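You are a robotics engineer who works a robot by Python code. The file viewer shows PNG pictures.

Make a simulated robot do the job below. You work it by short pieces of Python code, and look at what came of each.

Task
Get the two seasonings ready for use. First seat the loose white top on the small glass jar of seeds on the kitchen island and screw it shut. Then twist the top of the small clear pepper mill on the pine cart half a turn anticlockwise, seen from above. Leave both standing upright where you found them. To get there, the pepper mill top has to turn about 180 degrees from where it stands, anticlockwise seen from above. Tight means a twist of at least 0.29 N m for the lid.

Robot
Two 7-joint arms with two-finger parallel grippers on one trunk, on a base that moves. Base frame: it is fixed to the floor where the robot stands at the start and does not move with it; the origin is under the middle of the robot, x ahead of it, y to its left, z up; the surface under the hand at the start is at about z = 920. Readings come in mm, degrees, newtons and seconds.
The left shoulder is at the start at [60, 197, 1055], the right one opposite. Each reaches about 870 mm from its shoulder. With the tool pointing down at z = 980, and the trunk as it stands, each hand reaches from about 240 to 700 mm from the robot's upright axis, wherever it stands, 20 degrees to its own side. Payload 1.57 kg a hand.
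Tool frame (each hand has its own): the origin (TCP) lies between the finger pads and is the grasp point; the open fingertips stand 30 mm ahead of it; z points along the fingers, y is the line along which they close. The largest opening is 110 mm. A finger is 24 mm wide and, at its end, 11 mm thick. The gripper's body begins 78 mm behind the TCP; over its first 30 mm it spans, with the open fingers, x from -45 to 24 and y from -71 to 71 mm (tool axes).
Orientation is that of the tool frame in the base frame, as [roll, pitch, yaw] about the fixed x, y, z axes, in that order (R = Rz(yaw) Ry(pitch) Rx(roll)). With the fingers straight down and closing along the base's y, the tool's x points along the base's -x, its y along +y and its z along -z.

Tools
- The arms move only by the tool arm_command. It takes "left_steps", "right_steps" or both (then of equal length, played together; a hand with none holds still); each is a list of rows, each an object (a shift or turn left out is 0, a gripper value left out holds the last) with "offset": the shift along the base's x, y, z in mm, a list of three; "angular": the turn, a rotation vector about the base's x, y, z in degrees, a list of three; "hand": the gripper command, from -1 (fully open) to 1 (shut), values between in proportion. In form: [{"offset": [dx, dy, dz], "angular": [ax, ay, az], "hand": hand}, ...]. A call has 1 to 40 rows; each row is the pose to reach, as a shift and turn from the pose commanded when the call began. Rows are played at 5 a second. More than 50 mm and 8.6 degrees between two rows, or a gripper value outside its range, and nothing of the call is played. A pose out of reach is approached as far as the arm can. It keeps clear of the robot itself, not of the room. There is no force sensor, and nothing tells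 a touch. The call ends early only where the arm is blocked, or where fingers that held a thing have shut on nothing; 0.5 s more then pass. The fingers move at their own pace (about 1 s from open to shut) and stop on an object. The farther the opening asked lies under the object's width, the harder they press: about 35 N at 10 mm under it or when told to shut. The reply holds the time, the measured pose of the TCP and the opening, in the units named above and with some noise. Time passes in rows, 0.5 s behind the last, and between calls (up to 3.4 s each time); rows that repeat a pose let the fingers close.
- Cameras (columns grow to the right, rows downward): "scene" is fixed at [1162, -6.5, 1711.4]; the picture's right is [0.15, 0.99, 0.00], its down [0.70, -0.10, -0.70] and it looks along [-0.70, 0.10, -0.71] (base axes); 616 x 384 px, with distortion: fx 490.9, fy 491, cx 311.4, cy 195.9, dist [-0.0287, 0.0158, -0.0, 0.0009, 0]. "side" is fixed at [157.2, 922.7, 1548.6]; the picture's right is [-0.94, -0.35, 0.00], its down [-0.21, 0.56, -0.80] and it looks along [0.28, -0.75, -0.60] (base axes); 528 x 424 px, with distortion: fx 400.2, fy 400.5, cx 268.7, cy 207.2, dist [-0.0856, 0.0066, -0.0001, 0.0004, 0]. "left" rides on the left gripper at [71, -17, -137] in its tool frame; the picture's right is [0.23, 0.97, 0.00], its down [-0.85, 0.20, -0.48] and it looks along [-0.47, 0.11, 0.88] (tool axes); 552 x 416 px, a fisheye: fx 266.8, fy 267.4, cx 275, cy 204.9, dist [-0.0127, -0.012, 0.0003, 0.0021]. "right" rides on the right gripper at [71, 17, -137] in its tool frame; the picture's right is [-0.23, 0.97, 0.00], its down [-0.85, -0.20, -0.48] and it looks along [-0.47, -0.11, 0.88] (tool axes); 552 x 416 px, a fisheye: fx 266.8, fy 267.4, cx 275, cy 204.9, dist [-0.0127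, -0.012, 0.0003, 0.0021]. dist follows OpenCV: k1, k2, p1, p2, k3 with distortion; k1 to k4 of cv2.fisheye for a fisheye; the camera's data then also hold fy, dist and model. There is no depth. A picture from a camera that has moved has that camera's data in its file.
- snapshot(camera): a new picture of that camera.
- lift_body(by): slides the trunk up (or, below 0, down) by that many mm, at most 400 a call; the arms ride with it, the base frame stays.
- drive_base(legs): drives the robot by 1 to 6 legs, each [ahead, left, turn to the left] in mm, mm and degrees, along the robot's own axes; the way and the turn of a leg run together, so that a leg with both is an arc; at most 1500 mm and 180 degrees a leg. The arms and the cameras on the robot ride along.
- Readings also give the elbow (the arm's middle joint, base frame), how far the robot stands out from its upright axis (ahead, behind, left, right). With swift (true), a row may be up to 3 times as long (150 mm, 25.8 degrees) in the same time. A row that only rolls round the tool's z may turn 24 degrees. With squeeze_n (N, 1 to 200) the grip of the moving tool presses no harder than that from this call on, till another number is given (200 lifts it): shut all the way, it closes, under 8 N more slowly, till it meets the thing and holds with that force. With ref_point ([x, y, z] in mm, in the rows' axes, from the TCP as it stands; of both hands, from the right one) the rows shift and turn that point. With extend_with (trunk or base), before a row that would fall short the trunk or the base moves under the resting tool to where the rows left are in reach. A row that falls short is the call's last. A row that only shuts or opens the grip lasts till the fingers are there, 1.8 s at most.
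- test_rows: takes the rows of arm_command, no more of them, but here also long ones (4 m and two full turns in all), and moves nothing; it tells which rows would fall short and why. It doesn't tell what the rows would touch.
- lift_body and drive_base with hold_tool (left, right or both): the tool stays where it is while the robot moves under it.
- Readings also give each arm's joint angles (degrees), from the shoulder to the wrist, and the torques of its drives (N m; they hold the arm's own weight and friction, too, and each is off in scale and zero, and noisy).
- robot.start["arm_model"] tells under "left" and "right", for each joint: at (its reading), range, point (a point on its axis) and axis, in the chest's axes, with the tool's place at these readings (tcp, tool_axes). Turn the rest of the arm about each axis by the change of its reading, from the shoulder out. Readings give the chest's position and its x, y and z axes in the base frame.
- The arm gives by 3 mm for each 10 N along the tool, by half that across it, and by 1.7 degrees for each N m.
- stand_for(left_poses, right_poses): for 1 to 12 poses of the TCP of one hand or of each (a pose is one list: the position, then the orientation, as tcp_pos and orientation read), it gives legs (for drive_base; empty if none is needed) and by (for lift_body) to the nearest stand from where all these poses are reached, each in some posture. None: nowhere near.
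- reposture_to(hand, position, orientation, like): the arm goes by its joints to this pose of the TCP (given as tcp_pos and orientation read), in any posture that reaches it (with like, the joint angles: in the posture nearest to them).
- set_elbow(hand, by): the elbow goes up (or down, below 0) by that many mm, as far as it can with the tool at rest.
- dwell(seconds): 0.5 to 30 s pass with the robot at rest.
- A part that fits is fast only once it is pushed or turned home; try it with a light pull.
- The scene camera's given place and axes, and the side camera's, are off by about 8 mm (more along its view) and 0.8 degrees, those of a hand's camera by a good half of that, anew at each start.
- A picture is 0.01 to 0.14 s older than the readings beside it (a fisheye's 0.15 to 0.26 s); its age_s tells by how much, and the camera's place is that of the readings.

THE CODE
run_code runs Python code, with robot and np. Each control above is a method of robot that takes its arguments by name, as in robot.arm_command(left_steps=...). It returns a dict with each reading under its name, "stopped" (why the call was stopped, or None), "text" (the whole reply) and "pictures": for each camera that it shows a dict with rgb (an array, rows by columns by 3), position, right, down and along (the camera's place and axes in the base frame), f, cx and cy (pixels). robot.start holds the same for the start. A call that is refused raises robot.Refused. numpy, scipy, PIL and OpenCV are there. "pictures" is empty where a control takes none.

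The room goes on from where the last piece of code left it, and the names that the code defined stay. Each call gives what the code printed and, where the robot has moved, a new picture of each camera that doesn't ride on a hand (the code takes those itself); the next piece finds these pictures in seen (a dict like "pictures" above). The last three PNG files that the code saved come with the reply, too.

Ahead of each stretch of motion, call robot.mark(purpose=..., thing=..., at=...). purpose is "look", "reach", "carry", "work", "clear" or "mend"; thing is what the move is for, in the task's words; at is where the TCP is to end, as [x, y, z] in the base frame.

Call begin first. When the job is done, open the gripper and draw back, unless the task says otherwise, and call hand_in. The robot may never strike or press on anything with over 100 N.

Request:
begin()

```text
The code runs in /workdir/runs/start0.
t: 0.0
left_tcp_pos: [322.1, 372.9, 1223.2]
left_orientation: [-179.9, -0.1, -180.0]
left_gripper_width: 109.9
left_joint angles: [21.4, -3.3, -11.4, 80.9, -0.7, 102.3, -32.9]
left_joint torques: [0.22, -6.42, 0.24, -5.73, 0.01, -0.01, -0.07]
left_elbow: [73.3, 209.6, 1366.0]
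right_tcp_pos: [381.3, 2.3, 1212.4]
right_orientation: [-179.9, -0.1, 179.9]
right_gripper_width: 110.3
right_joint angles: [-35.0, 8.4, -4.0, 69.3, 0.6, 102.3, 31.2]
right_joint torques: [-0.41, -9.33, 0.22, -6.34, 0.18, -0.08, 0.06]
right_elbow: [129.3, -155.1, 1356.4]
trunk travel left (down, up): [-550.0, 440.0]
robot x, y, heading: [-2.6, 2.4, 0.2]
stands out: [432.0, 333.0, 443.0, 296.0]
chest position: [1.6, 2.1, 1054.1]
chest axes: [[1.0, 0.0, -0.0013], [0.0, 1.0, -0.0011], [0.0013, 0.0011, 1.0]]
at 0 s; pictures: scene, side
```

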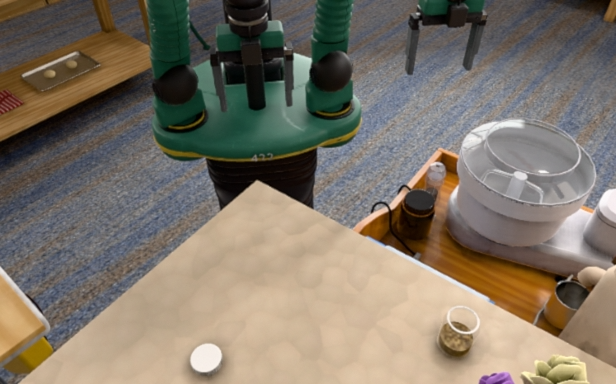

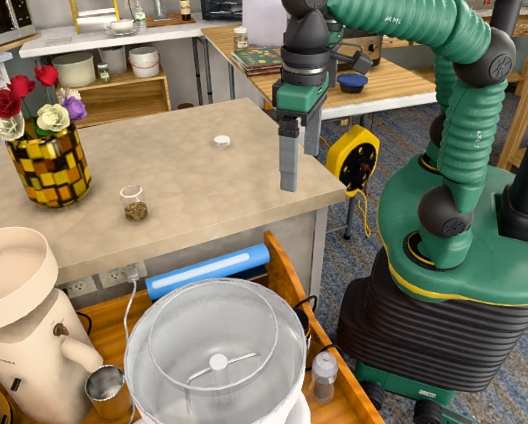

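```python
import numpy as np, cv2
from PIL import Image
print(robot.start.keys())
print(robot.start['arm_model'])
pics={}
for c in ['scene','side','left','right']:
    r=robot.snapshot(camera=c)
    p=r['pictures'][c]; pics[c]=p
    print(c,{k:v for k,v in p.items() if k!='rgb'})
def up(p,name,box=None,s=3):
    im=Image.fromarray(np.asarray(p['rgb'],dtype=np.uint8))
    if box: im=im.crop(box)
    im=im.resize((int(im.width*s),int(im.height*s)),Image.BICUBIC); im.save(name)
up(pics['left'],'l.png',s=2);up(pics['right'],'r.png',s=2);up(pics['scene'],'s.png',s=2.5)
print([m for m in dir(robot) if not m.startswith('_')])
```

```text
dict_keys(['stopped', 'text', 't', 'left_tcp_pos', 'left_orientation', 'left_gripper_width', 'left_joint angles', 'left_joint torques', 'left_elbow', 'right_tcp_pos', 'right_orientation', 'right_gripper_width', 'right_joint angles', 'right_joint torques', 'right_elbow', 'trunk travel left (down, up)', 'robot x, y, heading', 'stands out', 'chest position', 'chest axes', 'pictures', 'arm_model'])
{'left': {'at': [21.36, -3.31, -11.44, 80.93, -0.66, 102.3, -32.92], 'range': [[-129.0, 129.0], [-18.0, 155.0], [-147.0, 147.0], [2.0, 147.0], [-164.0, 164.0], [-115.0, 115.0], [-172.0, 172.0]], 'point': [[58.8, 196.2, -98.7], [58.6, 196.1, 1.3], [53.5, 194.0, 94.3], [71.3, 208.4, 313.4], [145.9, 257.1, 369.3], [318.4, 368.8, 414.5], [318.5, 368.9, 344.5]], 'axis': [[-0.0013, -0.0011, 1.0], [-0.3642, 0.9313, 0.0005], [0.055, 0.0221, -0.9982], [-0.5413, 0.8408, -0.0112], [-0.8199, -0.5307, -0.2148], [-0.5434, 0.8395, 0.0001], [-0.0016, -0.0011, 1.0]], 'slides': [False, False, False, False, False, False, False], 'tcp': [318.7, 369.1, 171.5], 'tool_axes': [[-1.0, 0.0, -0.0016], [0.0, 1.0, 0.0011], [0.0016, 0.0011, -1.0]]}, 'right': {'at': [-34.96, 8.42, -4.01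, 69.31, 0.6, 102.29, 31.15], 'range': [[-129.0, 129.0], [-18.0, 155.0], [-147.0, 147.0], [2.0, 147.0], [-164.0, 164.0], [-115.0, 115.0], [-172.0, 172.0]], 'point': [[58.8, -198.2, -99.2], [58.6, -198.3, 0.8], [69.7, -190.6, 93.0], [125.7, -154.5, 303.0], [201.7, -108.2, 358.9], [377.6, -2.0, 404.1], [377.7, -1.9, 334.1]], 'axis': [[0.0013, 0.0011, -1.0], [-0.573, 0.8195, 0.0001], [0.1188, 0.0829, 0.9895], [-0.5149, 0.8572, -0.01], [0.8362, 0.5048, 0.2145], [-0.5169, 0.8561, 0.0002], [0.0013, 0.0011, -1.0]], 'slides': [False, False, False, False, False, False, False], 'tcp': [378.0, -1.7, 161.1], 'tool_axes': [[-1.0, 0.0005, -0.0013], [0.0005, 1.0, 0.0011], [0.0013, 0.0011, -1.0]]}}
scene {'position': array([1162. ,   -6.5, 1711.4]), 'right': array([0.1474, 0.9891, 0.    ]), 'down': array([ 0.7019, -0.1046, -0.7045]), 'along': array([-0.6969,  0.1038, -0.7097]), 'f': 490.9, 'cx': 311.4, 'cy': 195.9, 'fy': 491.0, 'dist': array([-0.0287,  0.0158, -0.    ,  0.0009,  0.    ]), 'model': 'radial', 'age_s': 0.097}
side {'position': array([ 157.2,  922.7, 1548.6]), 'right': array([-0.9352, -0.3541,  0.    ]), 'down': array([-0.2122,  0.5605, -0.8005]), 'along': array([ 0.2835, -0.7486, -0.5993]), 'f': 400.2, 'cx': 268.7, 'cy': 207.2, 'fy': 400.5, 'dist': array([-0.0856,  0.0066, -0.0001,  0.0004,  0.    ]), 'model': 'radial', 'age_s': 0.094}
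left {'position': array([ 249.6,  355.2, 1359.6]), 'right': array([-2.274e-01,  9.739e-01,  2.000e-04]), 'down': array([0.8556, 0.1997, 0.4775]), 'along': array([ 0.465 ,  0.1088, -0.8787]), 'f': 266.8, 'cx': 275.0, 'cy': 204.9, 'fy': 267.4, 'dist': array([-0.0127, -0.012 ,  0.0003,  0.0021]), 'model': 'fisheye', 'age_s': 0.241}
right {'position': array([ 308.9,   18.2, 1351. ]), 'right': array([ 0.2266,  0.974 , -0.0013]), 'down': array([ 0.8555, -0.1985,  0.4782]), 'along': array([ 0.4655, -0.1095, -0.8782]), 'f': 266.8, 'cx': 275.0, 'cy': 204.9, 'fy': 267.4, 'dist': array([-0.0127, -0.012 ,  0.0003,  0.0021]), 'model': 'fisheye', 'age_s': 0.201}
['Refused', 'start']
at 0 s; pictures: l.png, r.png, s.png
```

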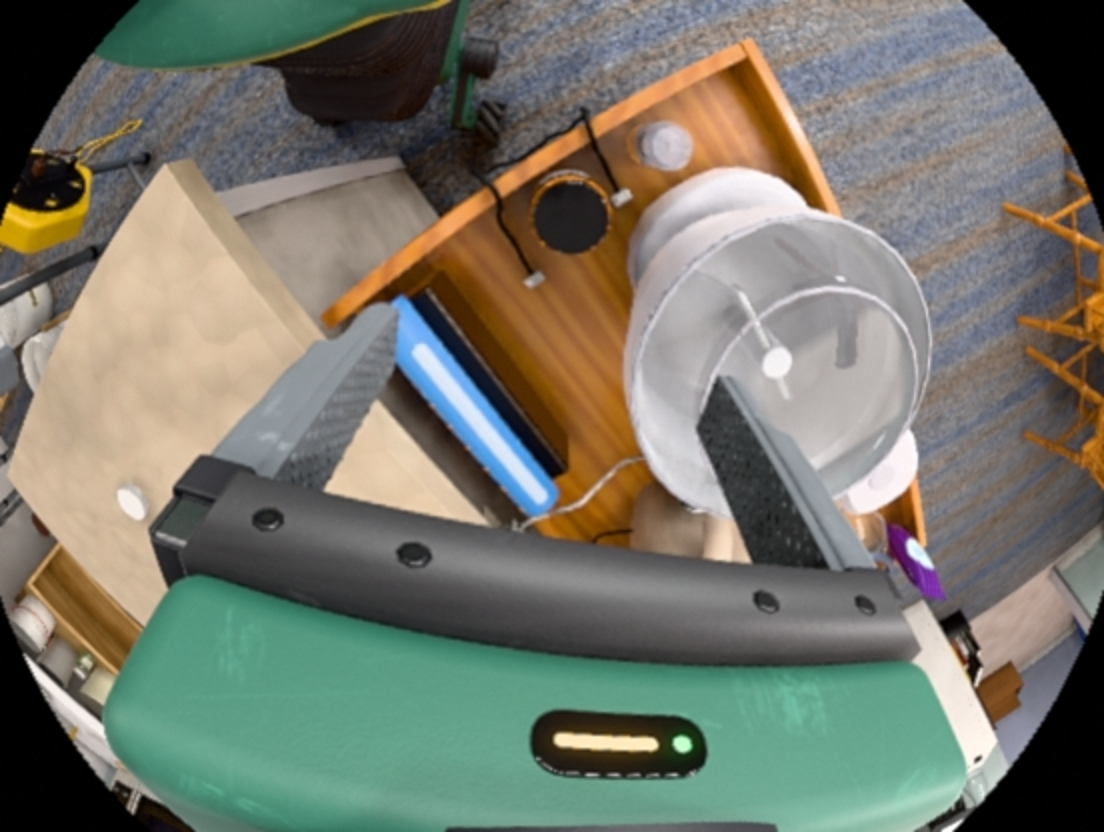

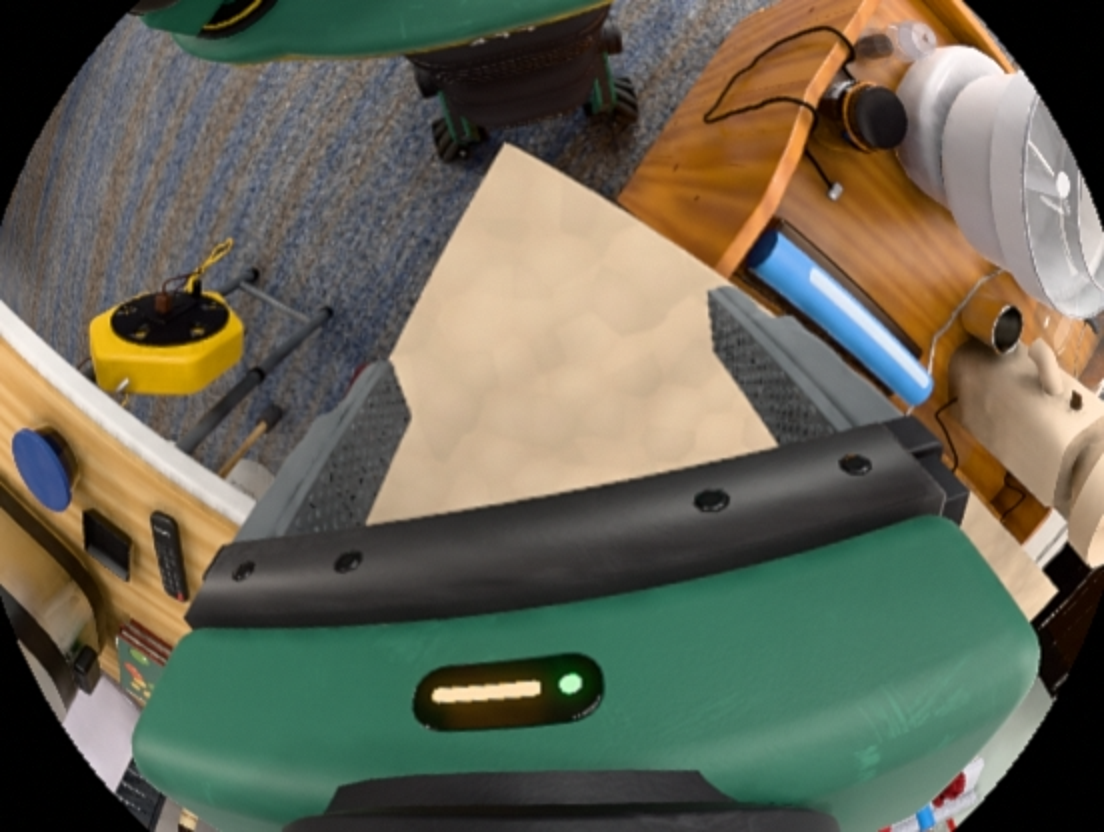

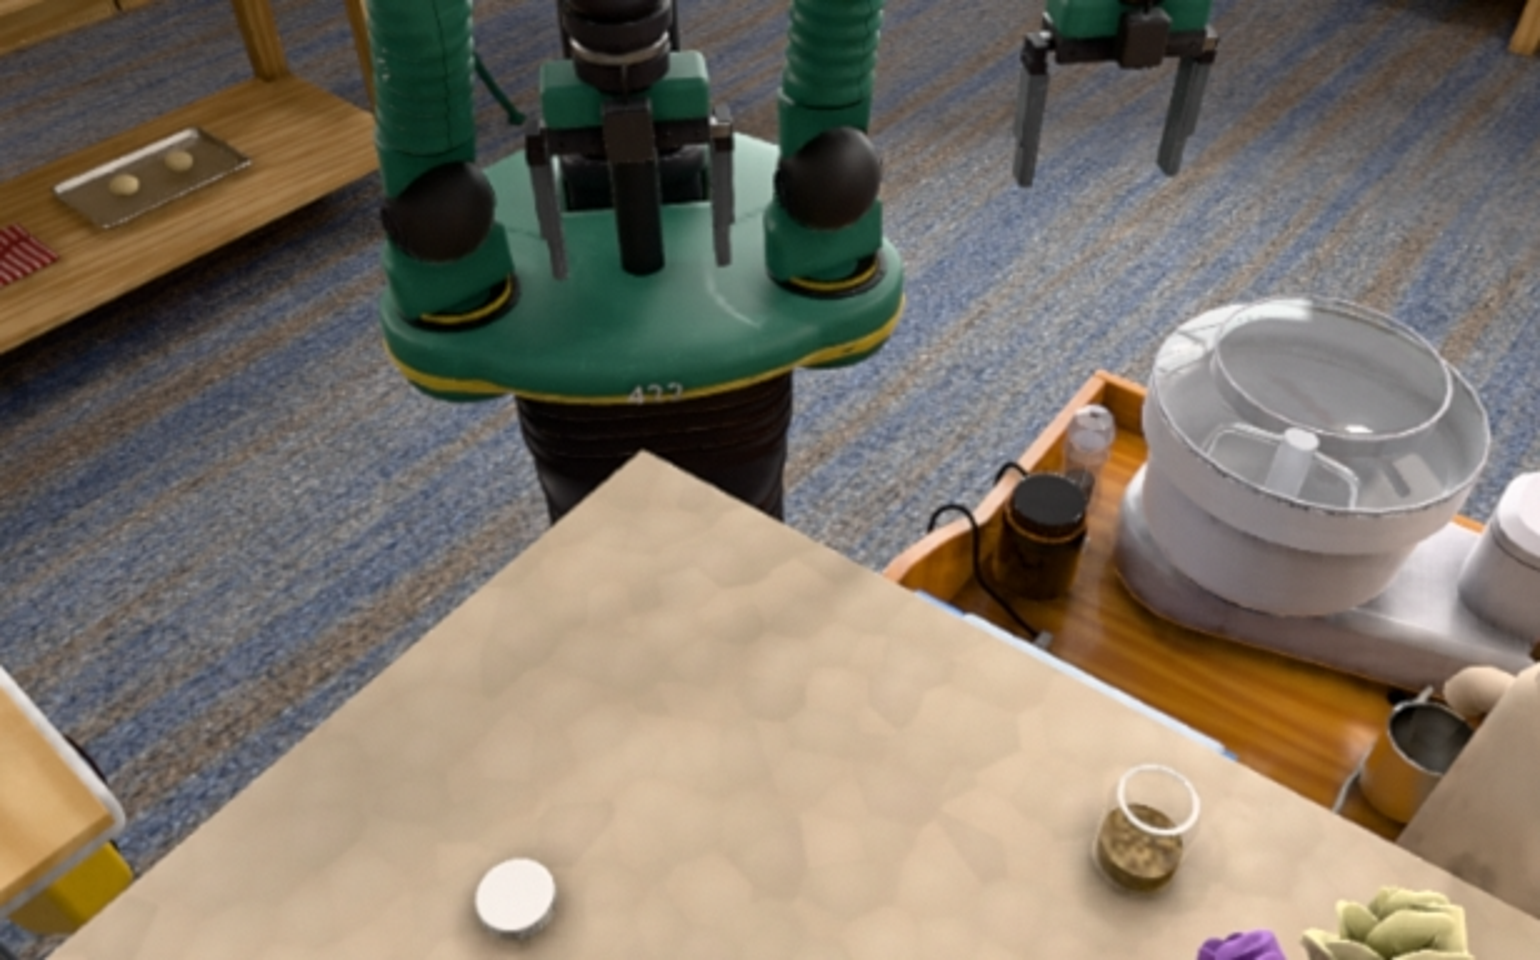

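```python
from scipy.spatial.transform import Rotation as Rot
from scipy.optimize import least_squares
def K(p): return np.array([[p['f'],0,p['cx']],[0,p['fy'],p['cy']],[0,0,1.]])
def Rc(p): return np.array([p['right'],p['down'],p['along']],float)
def ray(p,uv):
    uv=np.array(uv,float).reshape(1,1,2)
    if p['model']=='fisheye': n=cv2.fisheye.undistortPoints(uv,K(p),np.array(p['dist'],float))
    else: n=cv2.undistortPoints(uv,K(p),np.array(p['dist'],float))
    d=Rc(p).T@np.array([n[0,0,0],n[0,0,1],1.]); return np.array(p['position'],float),d/np.linalg.norm(d)
def proj(p,X):
    X=np.atleast_2d(np.array(X,float)); c=(X-p['position'])@Rc(p).T
    if p['model']=='fisheye':
        r=np.hypot(c[:,0],c[:,1]); th=np.arctan2(r,c[:,2]); k=p['dist']
        td=th*(1+k[0]*th**2+k[1]*th**4+k[2]*th**6+k[3]*th**8); s=td/np.maximum(r,1e-9)
        return np.c_[p['f']*c[:,0]*s+p['cx'],p['fy']*c[:,1]*s+p['cy']]
    uv,_=cv2.projectPoints(c,np.zeros(3),np.zeros(3),K(p),np.array(p['dist'],float)); return uv[:,0]
def onz(p,uv,z):
    o,d=ray(p,uv); return o+d*(z-o[2])/d[2]
def tri(obs):
    A=np.zeros((3,3));b=np.zeros(3);rs=[]
    for p,uv in obs:
        o,d=ray(p,uv); M=np.eye(3)-np.outer(d,d); A+=M;b+=M@o; rs.append((M,o))
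    X=np.linalg.solve(A,b); return X,[round(float(np.linalg.norm(M@(X-o))),1) for M,o in rs]
def crop(p,c,h,s=10,w=None):
    w=w or h
    im=Image.fromarray(np.asarray(p['rgb'],dtype=np.uint8))
    x0,y0=int(c[0]-w),int(c[1]-h)
    im=im.crop((x0,y0,x0+2*w,y0+2*h)).resize((2*w*s,2*h*s),Image.BICUBIC)
    a=np.array(im)
    step=10 if h<=60 else 20
    for x in range((x0//step+1)*step,x0+2*w,step):
        X=int((x-x0+.5)*s); cv2.line(a,(X,0),(X,8),(255,0,0),1); cv2.putText(a,str(x),(X-12,22),0,0.4,(255,0,0),1)
    for y in range((y0//step+1)*step,y0+2*h,step):
        Y=int((y-y0+.5)*s); cv2.line(a,(0,Y),(8,Y),(255,0,0),1); cv2.putText(a,str(y),(10,Y+4),0,0.4,(255,0,0),1)
    return a
def save(name,*arrs):
    H=max(a.shape[0] for a in arrs)
    Image.fromarray(np.hstack([np.pad(a,((0,H-a.shape[0]),(0,4),(0,0))) for a in arrs])).save(name)
def avgsnap(c,n=6):
    ps=[robot.snapshot(camera=c)['pictures'][c] for i in range(n)]
    p=dict(ps[-1]); p['rgb']=np.mean([np.asarray(q['rgb'],float) for q in ps],0).round().astype(np.uint8)
    for k in ['position','right','down','along']: p[k]=np.mean([q[k] for q in ps],0)
    return p
np.set_printoptions(precision=1,suppress=True)
P0={c:avgsnap(c) for c in ['scene','side','left','right']}
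save('a.png',crop(P0['scene'],(458,332),35),crop(P0['side'],(134,203),35))
save('b.png',crop(P0['scene'],(206,358),25),crop(P0['side'],(222,141),25),crop(P0['left'],(66,250),25))
save('c.png',crop(P0['scene'],(432,190),45,6),crop(P0['side'],(322,375),45,6),crop(P0['left'],(325,80),45,6))
print(robot.snapshot(camera='left')['text'])
```

```text
taken
at 0 s; pictures: a.png, b.png, c.png
```

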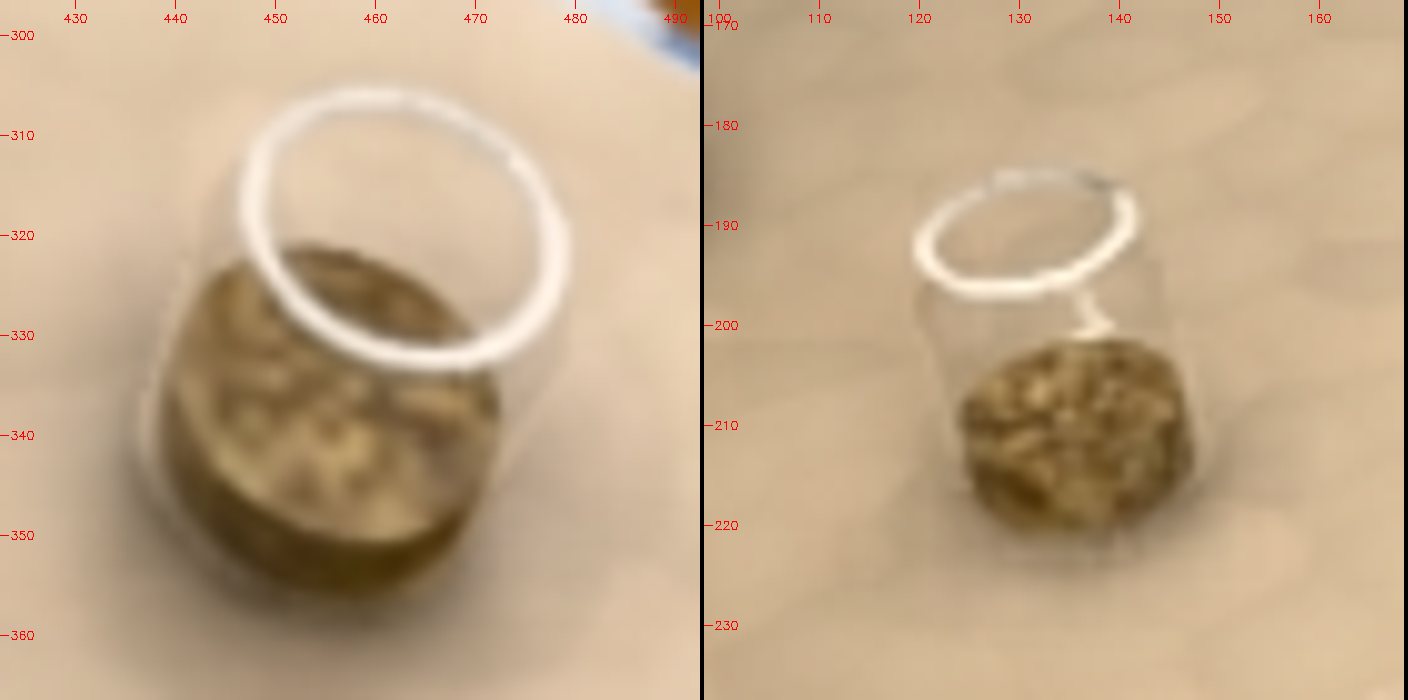

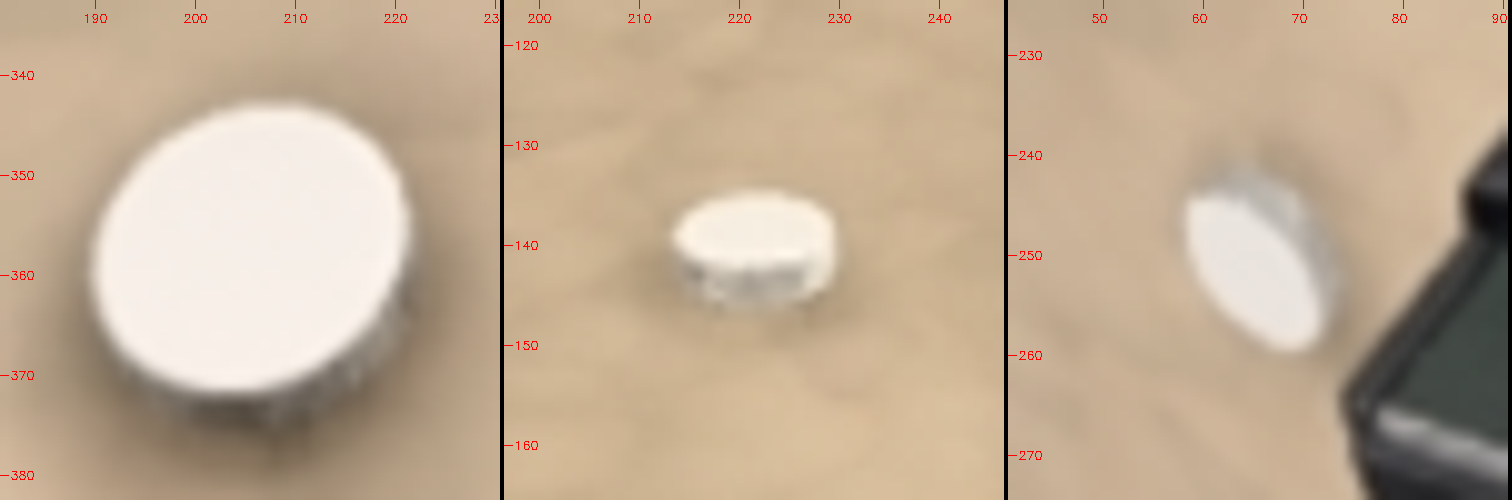

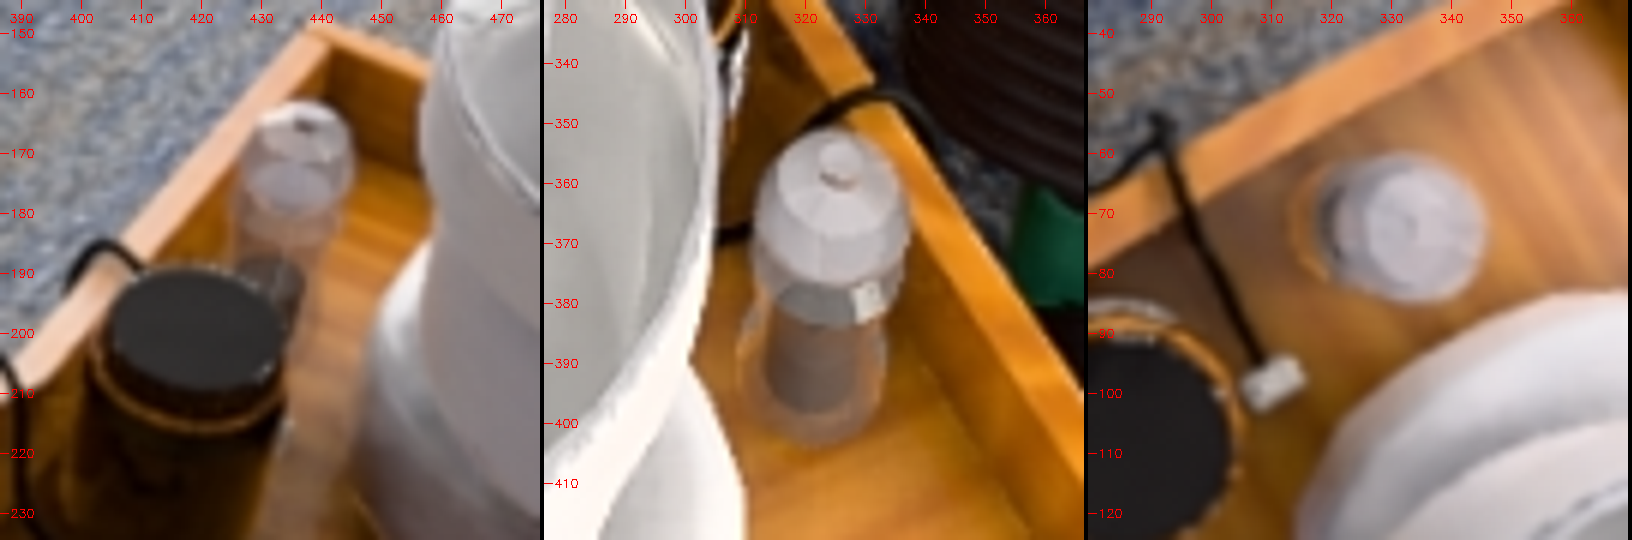

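```python
S,D,L,R=P0['scene'],P0['side'],P0['left'],P0['right']
print('jar rim',tri([(S,(463,319.3)),(D,(130.6,190.8))]))
print('lid top',tri([(S,(205.5,357.1)),(D,(221.5,138.4)),(L,(65.2,251.7))]), tri([(S,(205.5,357.1)),(D,(221.5,138.4))]))
print('mill top',tri([(S,(437.5,163.5)),(D,(326,356)),(L,(336,72.5))]))
print('jar bottom', onz(S,(454,343),920), onz(D,(136,216),920))
up(D,'d.png',s=3)
save('a.png',crop(S,(258,183),25),crop(D,(345,192),25),crop(L,(85,85),25),crop(R,(253,75),25))
save('b.png',crop(R,(440,45),45,8,w=70),crop(L,(370,25),25))
```

```text
jar rim (array([770.4, 296.2, 993.8]), [11.2, 11.2])
lid top (array([ 741.8, -129.3,  933.4]), [8.7, 18.8, 11.3]) (array([ 737.9, -135.8,  930.4]), [13.2, 13.2])
mill top (array([218.9, 468.7, 837.3]), [12.9, 12.5, 0.5])
jar bottom [781.8 303.2 920. ] [760.3 293.6 920. ]
at 0 s; pictures: d.png, b.png
```

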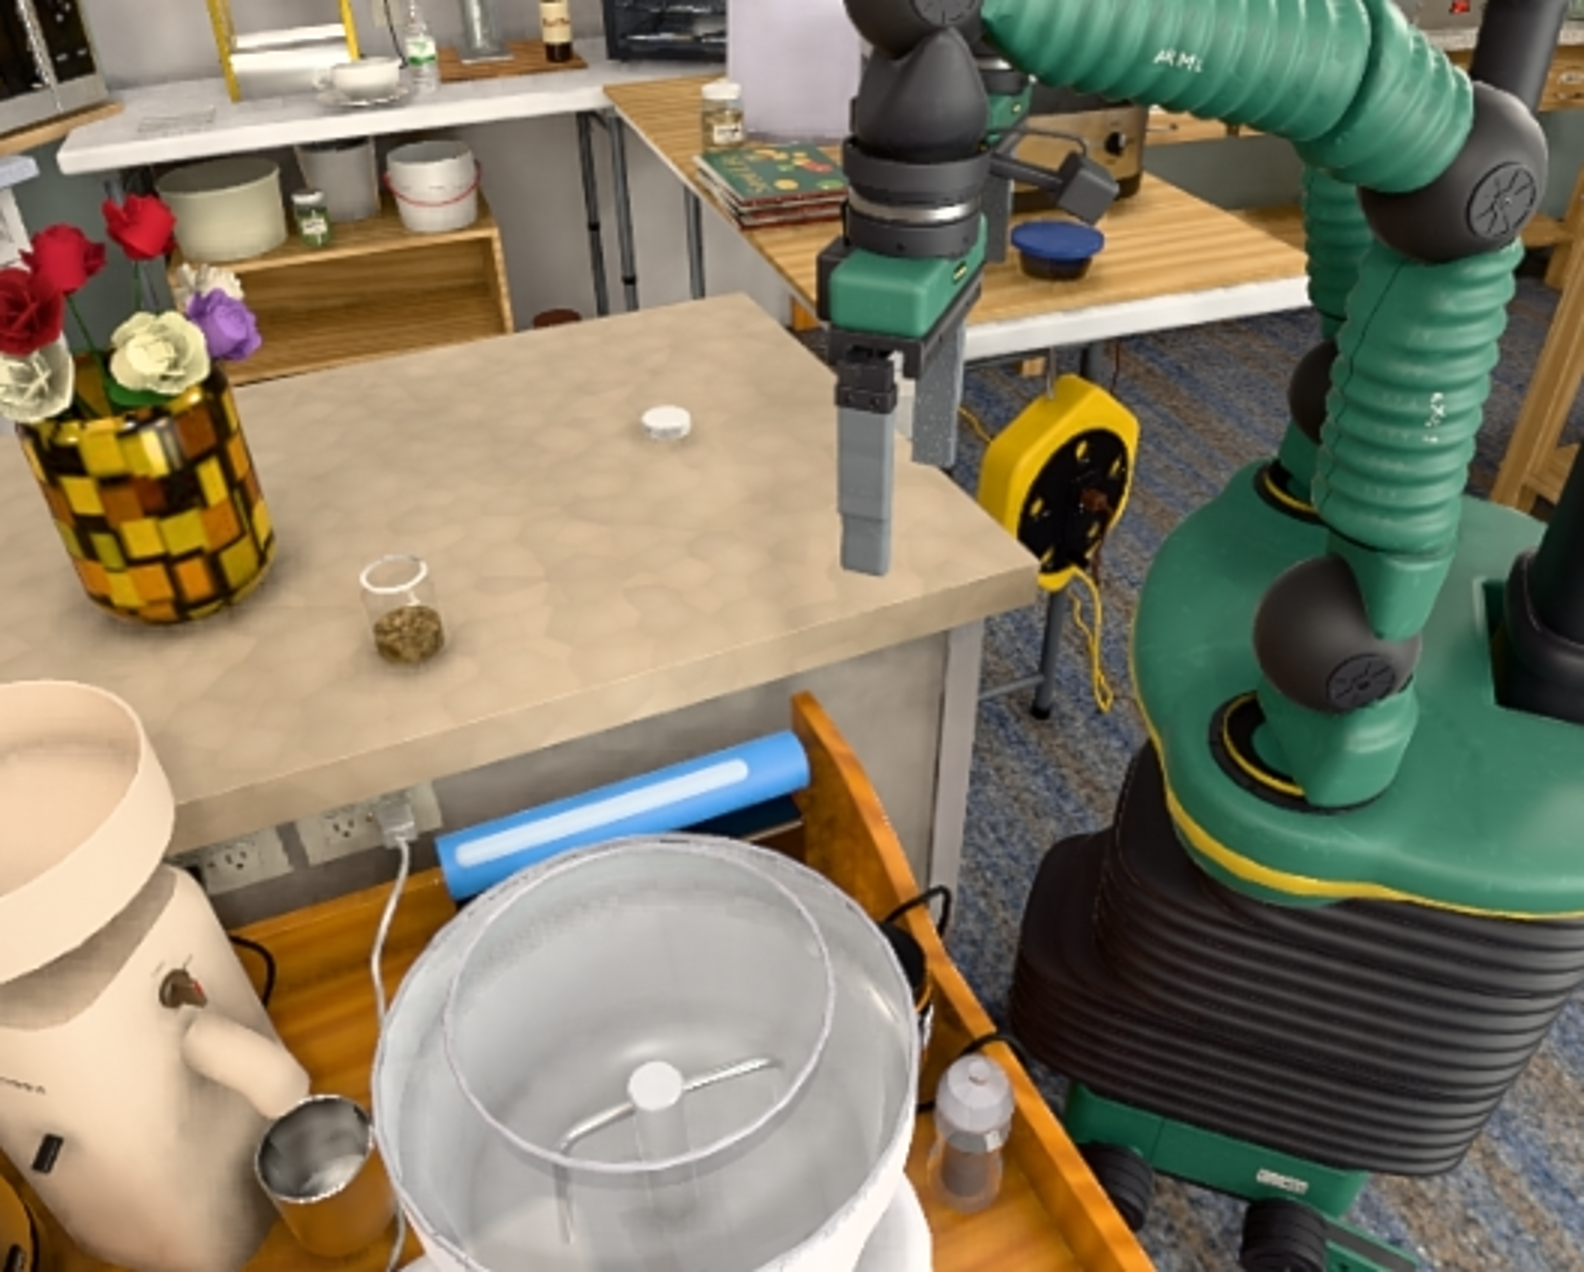

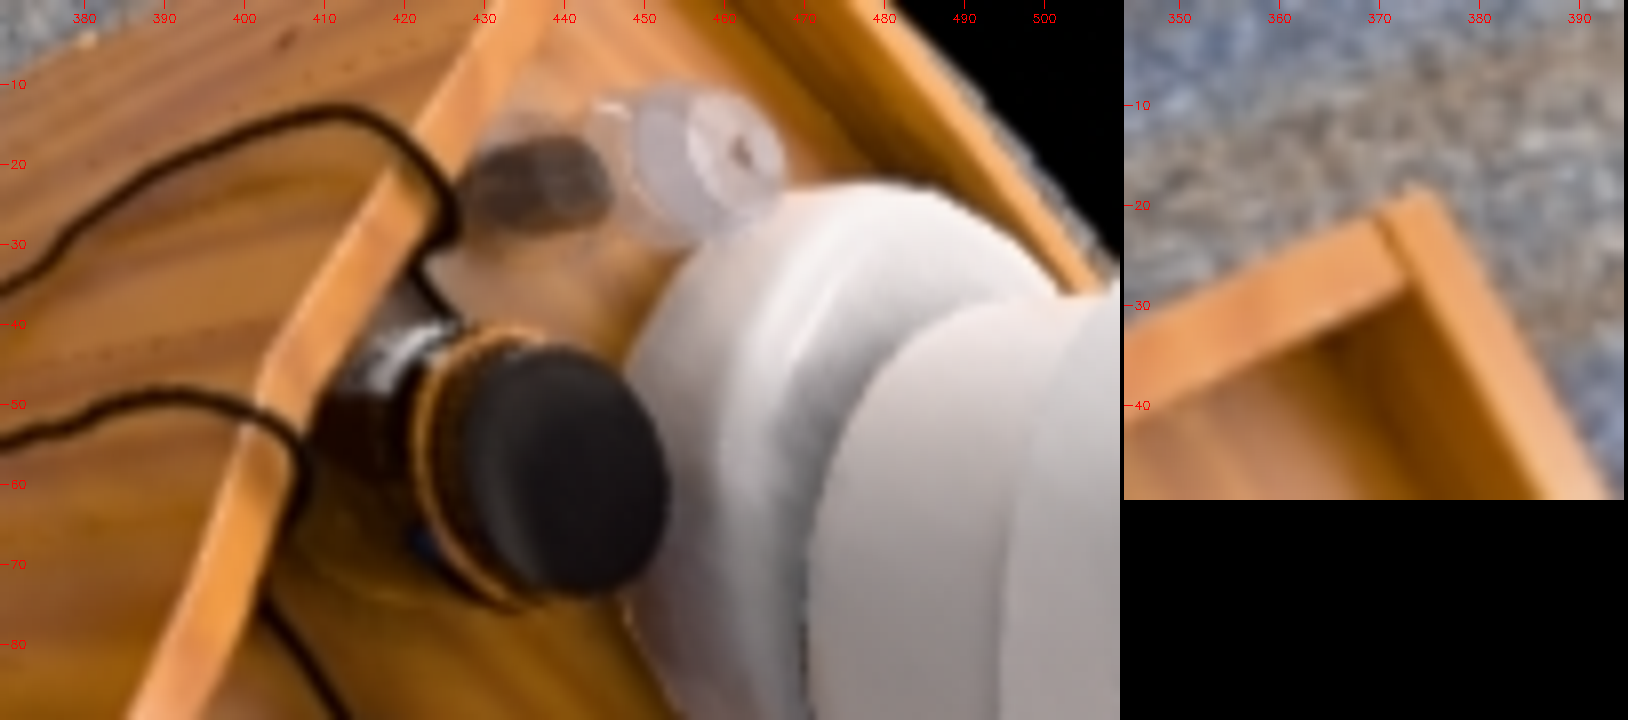

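```python
save('a1.png',crop(S,(258,183),18),crop(D,(342,190),18),crop(L,(87,85),18),crop(R,(253,75),18))
save('a2.png',crop(S,(256,98),22,10,w=45),crop(S,(440,62),22,10,w=42))
save('a3.png',crop(D,(298,168),35,10),crop(S,(440,153),18),crop(S,(360,230),18),crop(D,(268,235),18))
```

```text
at 0 s; pictures: a1.png, a2.png, a3.png
```

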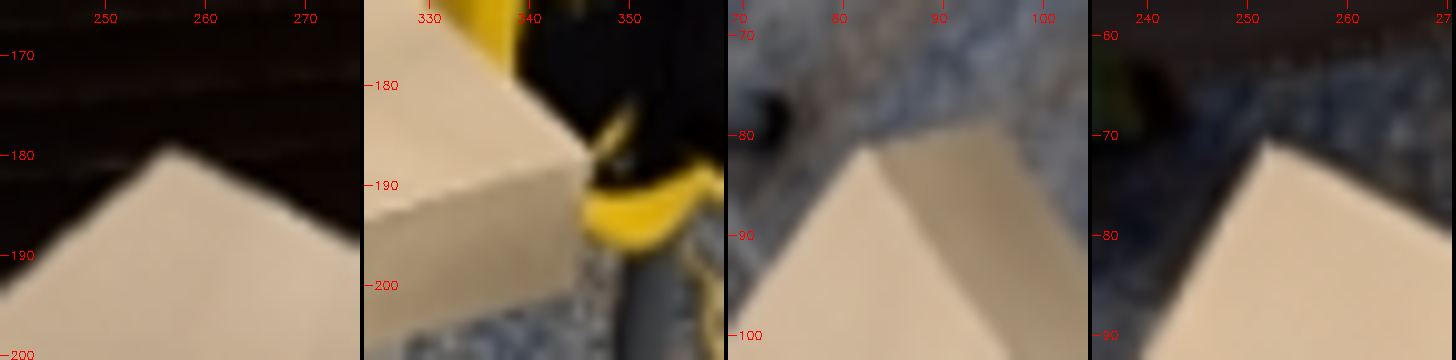

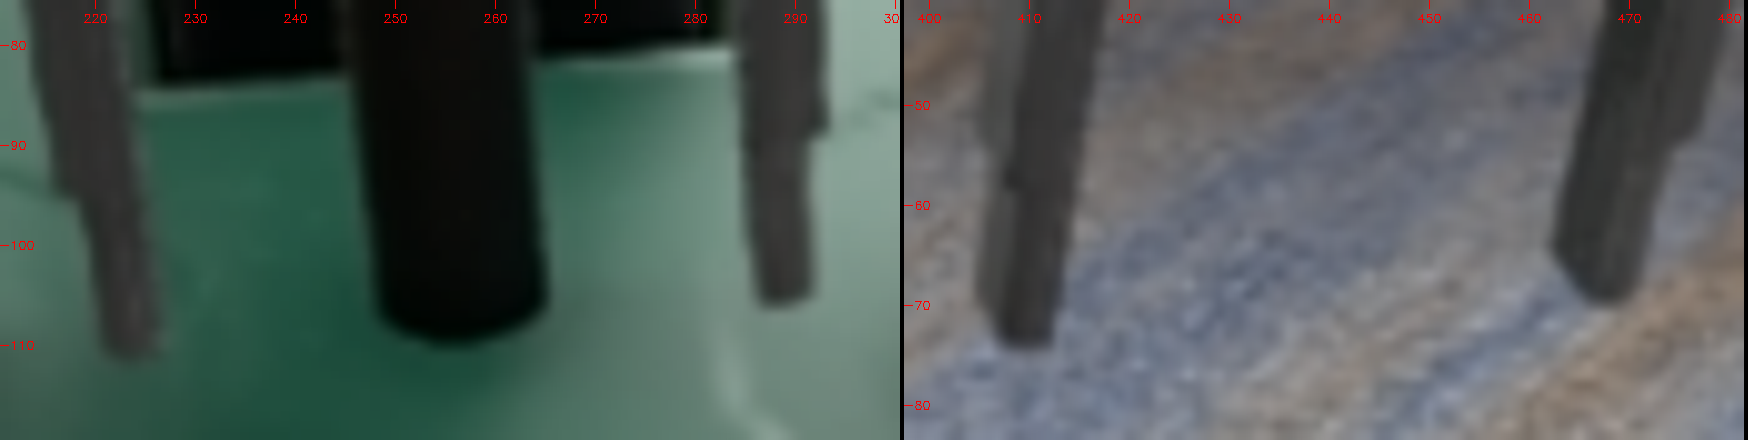

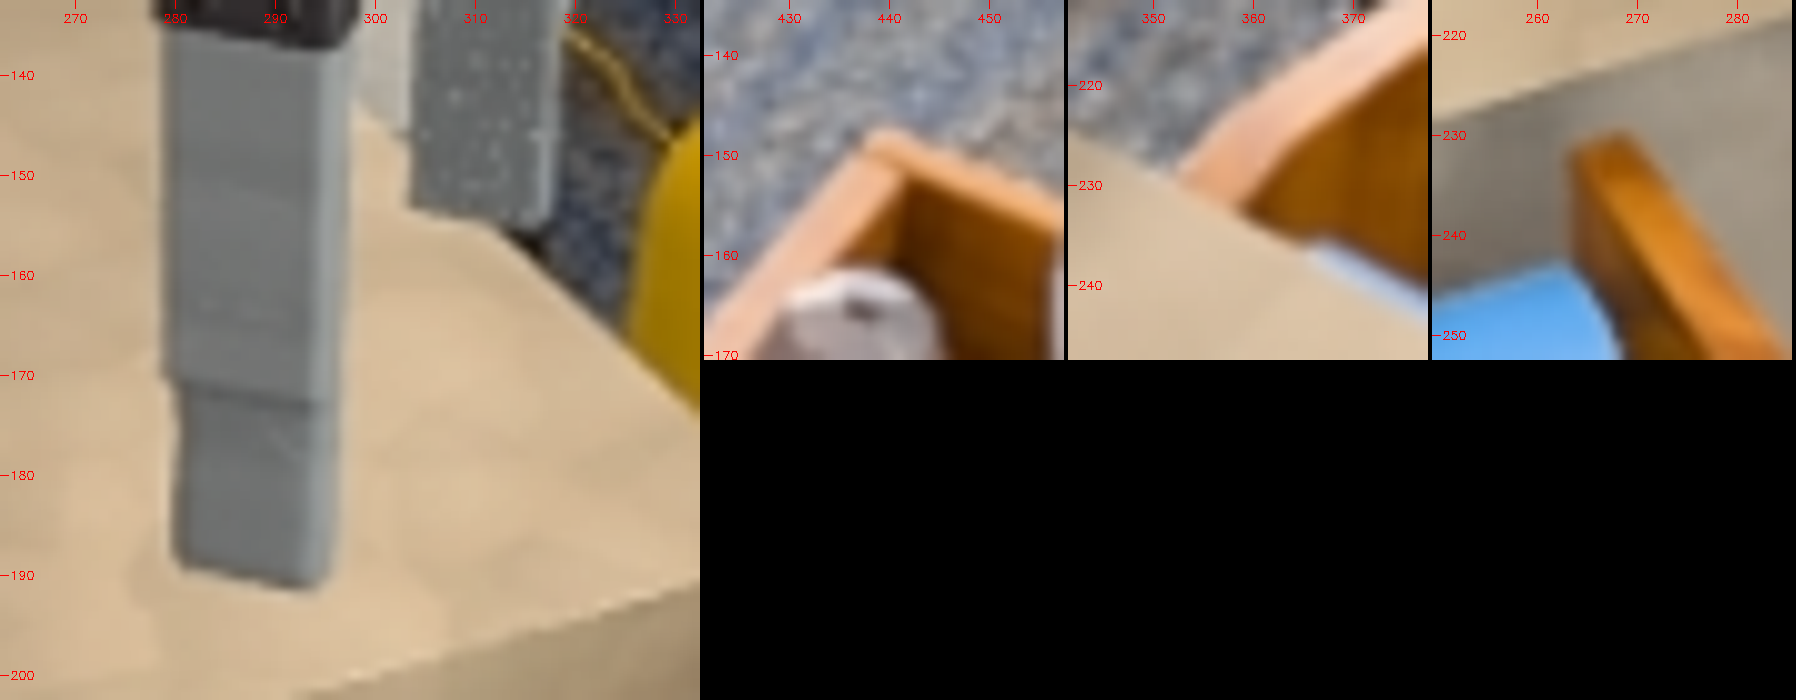

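```python
st=robot.start
def pose(r,h): return np.array(r[h+'_tcp_pos'],float),Rot.from_euler('xyz',r[h+'_orientation'],degrees=True).as_matrix()
def fingerpts(r,h,w=None):
    t,Rm=pose(r,h); w=r[h+'_gripper_width'] if w is None else w
    return {(sx,sy,o):t+Rm@np.array([12*sx,sy*(w/2+11*o),30]) for sx in(-1,1) for sy in(-1,1) for o in (0,1)}
def cropm(p,c,h,pts,s=10,w=None,col=(0,255,0),r=2):
    a=crop(p,c,h,s,w); w=w or h
    x0,y0=int(c[0]-w),int(c[1]-h)
    for u,v in proj(p,pts):
        cv2.circle(a,(int(round((u-x0+.5)*s)),int(round((v-y0+.5)*s))),r,col,-1)
    return a
fl=fingerpts(st,'left');fr=fingerpts(st,'right')
for k in fl: print(k,proj(L,fl[k]),proj(R,fr[k]),proj(S,fl[k]),proj(S,fr[k]),proj(D,fl[k]))
save('a1.png',cropm(L,(190,168),35,list(fl.values())),cropm(L,(362,205),35,list(fl.values())))
save('a2.png',cropm(R,(192,198),35,list(fr.values())),cropm(R,(365,162),35,list(fr.values())))
```

```text
(-1, -1, 0) [[195.9 184.1]] [[208.2 212.4]] [[411.   70.7]] [[225.4 108.2]] [[295.9 155.8]]
(-1, -1, 1) [[181.4 181.1]] [[195.1 215.2]] [[405.6  71.1]] [[219.4 108.7]] [[297.8 153. ]]
(-1, 1, 0) [[344.3 214.7]] [[355.9 182.1]] [[463.4  66.7]] [[284.6 103.2]] [[274.9 188. ]]
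(-1, 1, 1) [[357.3 217.4]] [[370.2 179.2]] [[468.6  66.3]] [[290.5 102.7]] [[272.5 191.7]]
(1, -1, 0) [[199.7 152. ]] [[197.2 183.9]] [[407.5  64.5]] [[225.1 100.9]] [[308.8 158.1]]
(1, -1, 1) [[184.3 149.1]] [[183.7 187.3]] [[402.3  64.9]] [[219.2 101.4]] [[310.5 155.3]]
(1, 1, 0) [[355.5 186.1]] [[352.3 150.3]] [[459.2  60.7]] [[283.3  96. ]] [[289.3 191.1]]
(1, 1, 1) [[368.9 189.5]] [[367.4 147.5]] [[464.2  60.3]] [[289.   95.6]] [[287.1 194.8]]
at 0 s; pictures: a1.png, a2.png
```

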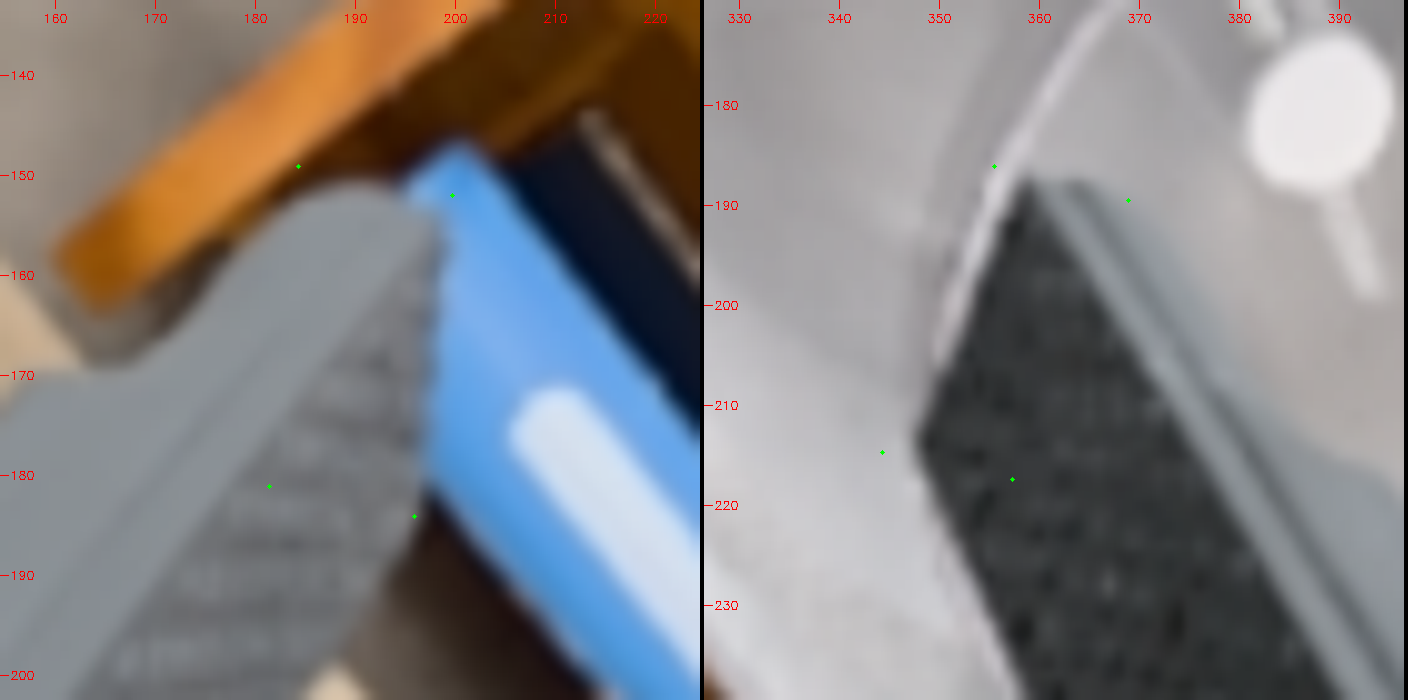

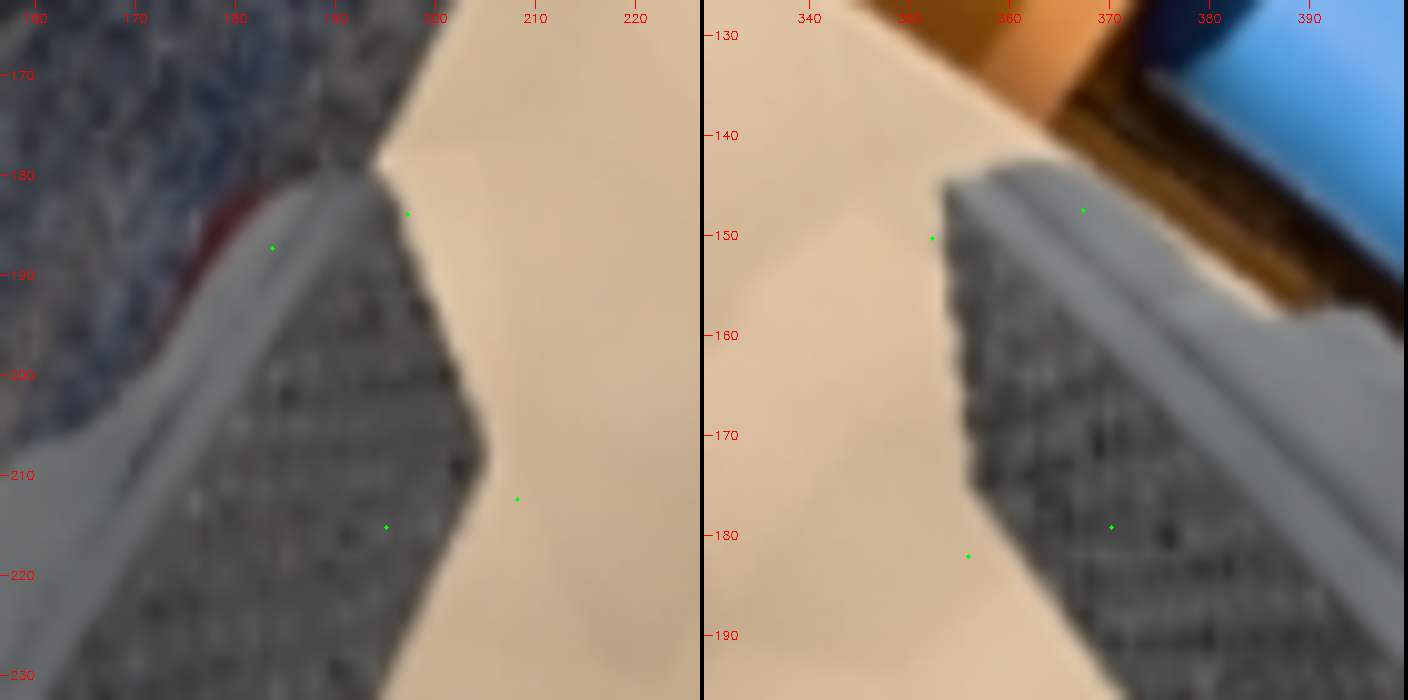

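```python
CAMS=['scene','side','left','right']
CAL={c:np.zeros(6) for c in CAMS}
for c in CAMS: P0[c]['cam']=c
def cor(p,cal=None):
    x=(cal or CAL)[p['cam']]; q=dict(p); M=Rc(p)
    U,_,Vt=np.linalg.svd(M); M=U@Vt
    q['position']=np.array(p['position'],float)+M.T@x[:3]
    M2=Rot.from_rotvec(np.radians(x[3:])).as_matrix()@M
    q['right'],q['down'],q['along']=M2; return q
OBS=[] # (pic,name or xyz,uv,sigma)
def tp(r,h,v): t,Rm=pose(r,h); return t+Rm@np.array(v,float)
for (sx,sy),uv in {(1,-1):(199,154),(-1,-1):(196.5,184.5),(1,1):(358.5,187),(-1,1):(347.5,213.7)}.items(): OBS.append((L,tp(st,'left',[11.4*sx,55*sy,30]),uv,1.0))
for (sx,sy),uv in {(1,-1):(194.7,180),(-1,-1):(205.6,207.8),(1,1):(353.3,144.3),(-1,1):(356,175.3)}.items(): OBS.append((R,tp(st,'right',[11.4*sx,55*sy,30]),uv,1.0))
OBS+=[(S,tp(st,'right',[-11.5,-60.5,30]),(223.5,111.7),.7),(S,tp(st,'right',[-11.5,60.5,30]),(288.8,106.2),.7),
(S,tp(st,'left',[-11.5,-60.5,30]),(409.7,74.4),.7),(S,tp(st,'left',[-11.5,60.5,30]),(468,70),.7),
(D,tp(st,'left',[0,65,30]),(287.2,190.5),.8),(D,tp(st,'left',[0,-55,30]),(310.2,154.4),.8)]
OBS+=[(S,'corner',(256.6,178.8),.5),(D,'corner',(346.7,187),.5),(L,'corner',(82.4,80.8),.5),(R,'corner',(251.9,70.5),.5),
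(S,'rim',(463,319.3),.4),(D,'rim',(130.6,190.8),.4),
(S,'lid',(205.5,357.1),.4),(D,'lid',(221.5,138.4),.4),(L,'lid',(65.2,251.7),.4),
(S,'cartc',(441.7,152.2),.6),(L,'cartc',(373.2,28.2),.6),
(S,'knob',(437.7,163.5),1),(D,'knob',(326,356.3),1),(L,'knob',(336,72.5),1.5),(R,'knob',(464,17.5),1),
(S,'blk',(419,199),.7),(R,'blk',(442,58.5),1),(L,'blk',(285,108),1)]
PRI={'corner':(2,920,3)}
def BA(OBS,verbose=True):
    names=sorted({o[1] for o in OBS if isinstance(o[1],str)})
    X0=[tri([(cor(o[0]),o[2]) for o in OBS if isinstance(o[1],str) and o[1]==n])[0] for n in names]
    def unpack(x): return {c:x[6*i:6*i+6] for i,c in enumerate(CAMS)},{n:x[24+3*i:27+3*i] for i,n in enumerate(names)}
    def f(x):
        cal,X=unpack(x); r=[]
        for p,n,uv,s in OBS:
            r+=list((proj(cor(p,cal),X[n] if isinstance(n,str) else n)[0]-uv)/s)
        for c in CAMS:
            k=1 if c in('scene','side') else .55
            r+=list(cal[c]/(k*np.array([6,6,10,.6,.6,.6])))
        for n,(i,v,s) in PRI.items():
            if n in X: r.append((X[n][i]-v)/s)
        return np.array(r)
    s=least_squares(f,np.r_[np.concatenate([CAL[c] for c in CAMS]),np.ravel(X0)],loss='soft_l1',f_scale=2)
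    cal,X=unpack(s.x); sd=np.sqrt(np.diag(np.linalg.inv(s.jac.T@s.jac))); _,SD=unpack(sd)
    if verbose:
        for c in CAMS: print(c,np.round(cal[c],2).tolist())
        for n in names: print(n,X[n],SD[n])
        for i,o in enumerate(OBS):
            e=s.fun[2*i:2*i+2]
            if np.abs(e).max()>1.5: print('res',o[0]['cam'],o[1],e*o[3])
    return cal,X
CAL,X=BA(OBS)
```

```text
scene [9.56, -3.8, -0.43, -0.15, 0.71, 0.24]
side [-1.49, 2.11, 2.65, 0.16, 0.92, 0.24]
left [0.19, -1.39, 2.27, 0.29, 0.43, -0.38]
right [0.27, 4.39, 4.63, -0.38, -0.14, -0.21]
blk [321.8 391.5 816.2] [2.2 1.9 3.5]
cartc [ 87.3 540.7 759.4] [3.8 2.8 5.8]
corner [300.8 -14.9 919.6] [1.4 1.2 1.8]
knob [222.4 467.7 840. ] [2.1 2.  3.1]
lid [ 746.8 -126.2  934. ] [2.  1.7 2.6]
rim [771.4 305.5 996. ] [2.  2.1 2.3]
at 0 s; pictures: none, as the robot has not moved
```

```python
Sc,Dc,Lc,Rc_=[cor(p) for p in (S,D,L,R)]
def circ(c,r,z,n=48): 
    a=np.linspace(0,2*np.pi,n,endpoint=False); return np.c_[c[0]+r*np.cos(a),c[1]+r*np.sin(a),np.full(n,z)]
def topview(p,z,xr,yr,res):
    xs=np.arange(xr[1],xr[0],-res); ys=np.arange(yr[1],yr[0],-res)
    XX,YY=np.meshgrid(xs,ys,indexing='ij'); Pn=np.c_[XX.ravel(),YY.ravel(),np.full(XX.size,z)]
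    uv=proj(p,Pn).astype(np.float32); uv[((Pn-p['position'])@p['along'])<=0]=-10
    a=cv2.remap(np.asarray(p['rgb'],np.uint8),uv[:,0].reshape(XX.shape),uv[:,1].reshape(XX.shape),cv2.INTER_CUBIC)
    g=100 if res>=.8 else (20 if res>.2 else 10)
    for x in range(int(np.ceil(xr[0]/g))*g,int(xr[1]),g):
        Y=int((xr[1]-x)/res); cv2.line(a,(0,Y),(8,Y),(255,0,0),1); cv2.putText(a,str(x),(10,Y+4),0,.35,(255,0,0),1)
    for y in range(int(np.ceil(yr[0]/g))*g,int(yr[1]),g):
        Xp=int((yr[1]-y)/res); cv2.line(a,(Xp,0),(Xp,8),(255,0,0),1); cv2.putText(a,str(y),(Xp-12,20),0,.35,(255,0,0),1)
    return a
print('far corner',onz(Dc,(248,97.5),920),'edge pts',onz(Sc,(616,368),920),onz(Sc,(19,383),920),onz(Dc,(80,128),920))
save('a1.png',topview(Sc,920,(-400,1400),(-900,1000),2.5),topview(Dc,920,(-400,1400),(-900,1000),2.5))
rim=X['rim'];lid=X['lid']
pts=np.r_[circ(rim,27,rim[2]),circ(rim,30,920)]
pl=np.r_[circ(lid,26,lid[2]),circ(lid,26,920)]
save('a2.png',cropm(Sc,(458,332),32,pts,7,r=1),cropm(Dc,(134,203),25,pts,9,r=1),cropm(Sc,(206,358),22,pl,r=1),cropm(Dc,(222,141),15,pl,14,r=1))
save('a3.png',topview(Lc,760,(-100,700),(0,900),1),topview(Rc_,0,(-900,1100),(-1300,700),2.5))
```

```text
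far corner [ 825.9 -517.2  920. ] edge pts [857.5 562.3 920. ] [ 744.5 -439.4  920. ] [1291.3  -46.9  920. ]
at 0 s; pictures: a1.png, a2.png, a3.png
```

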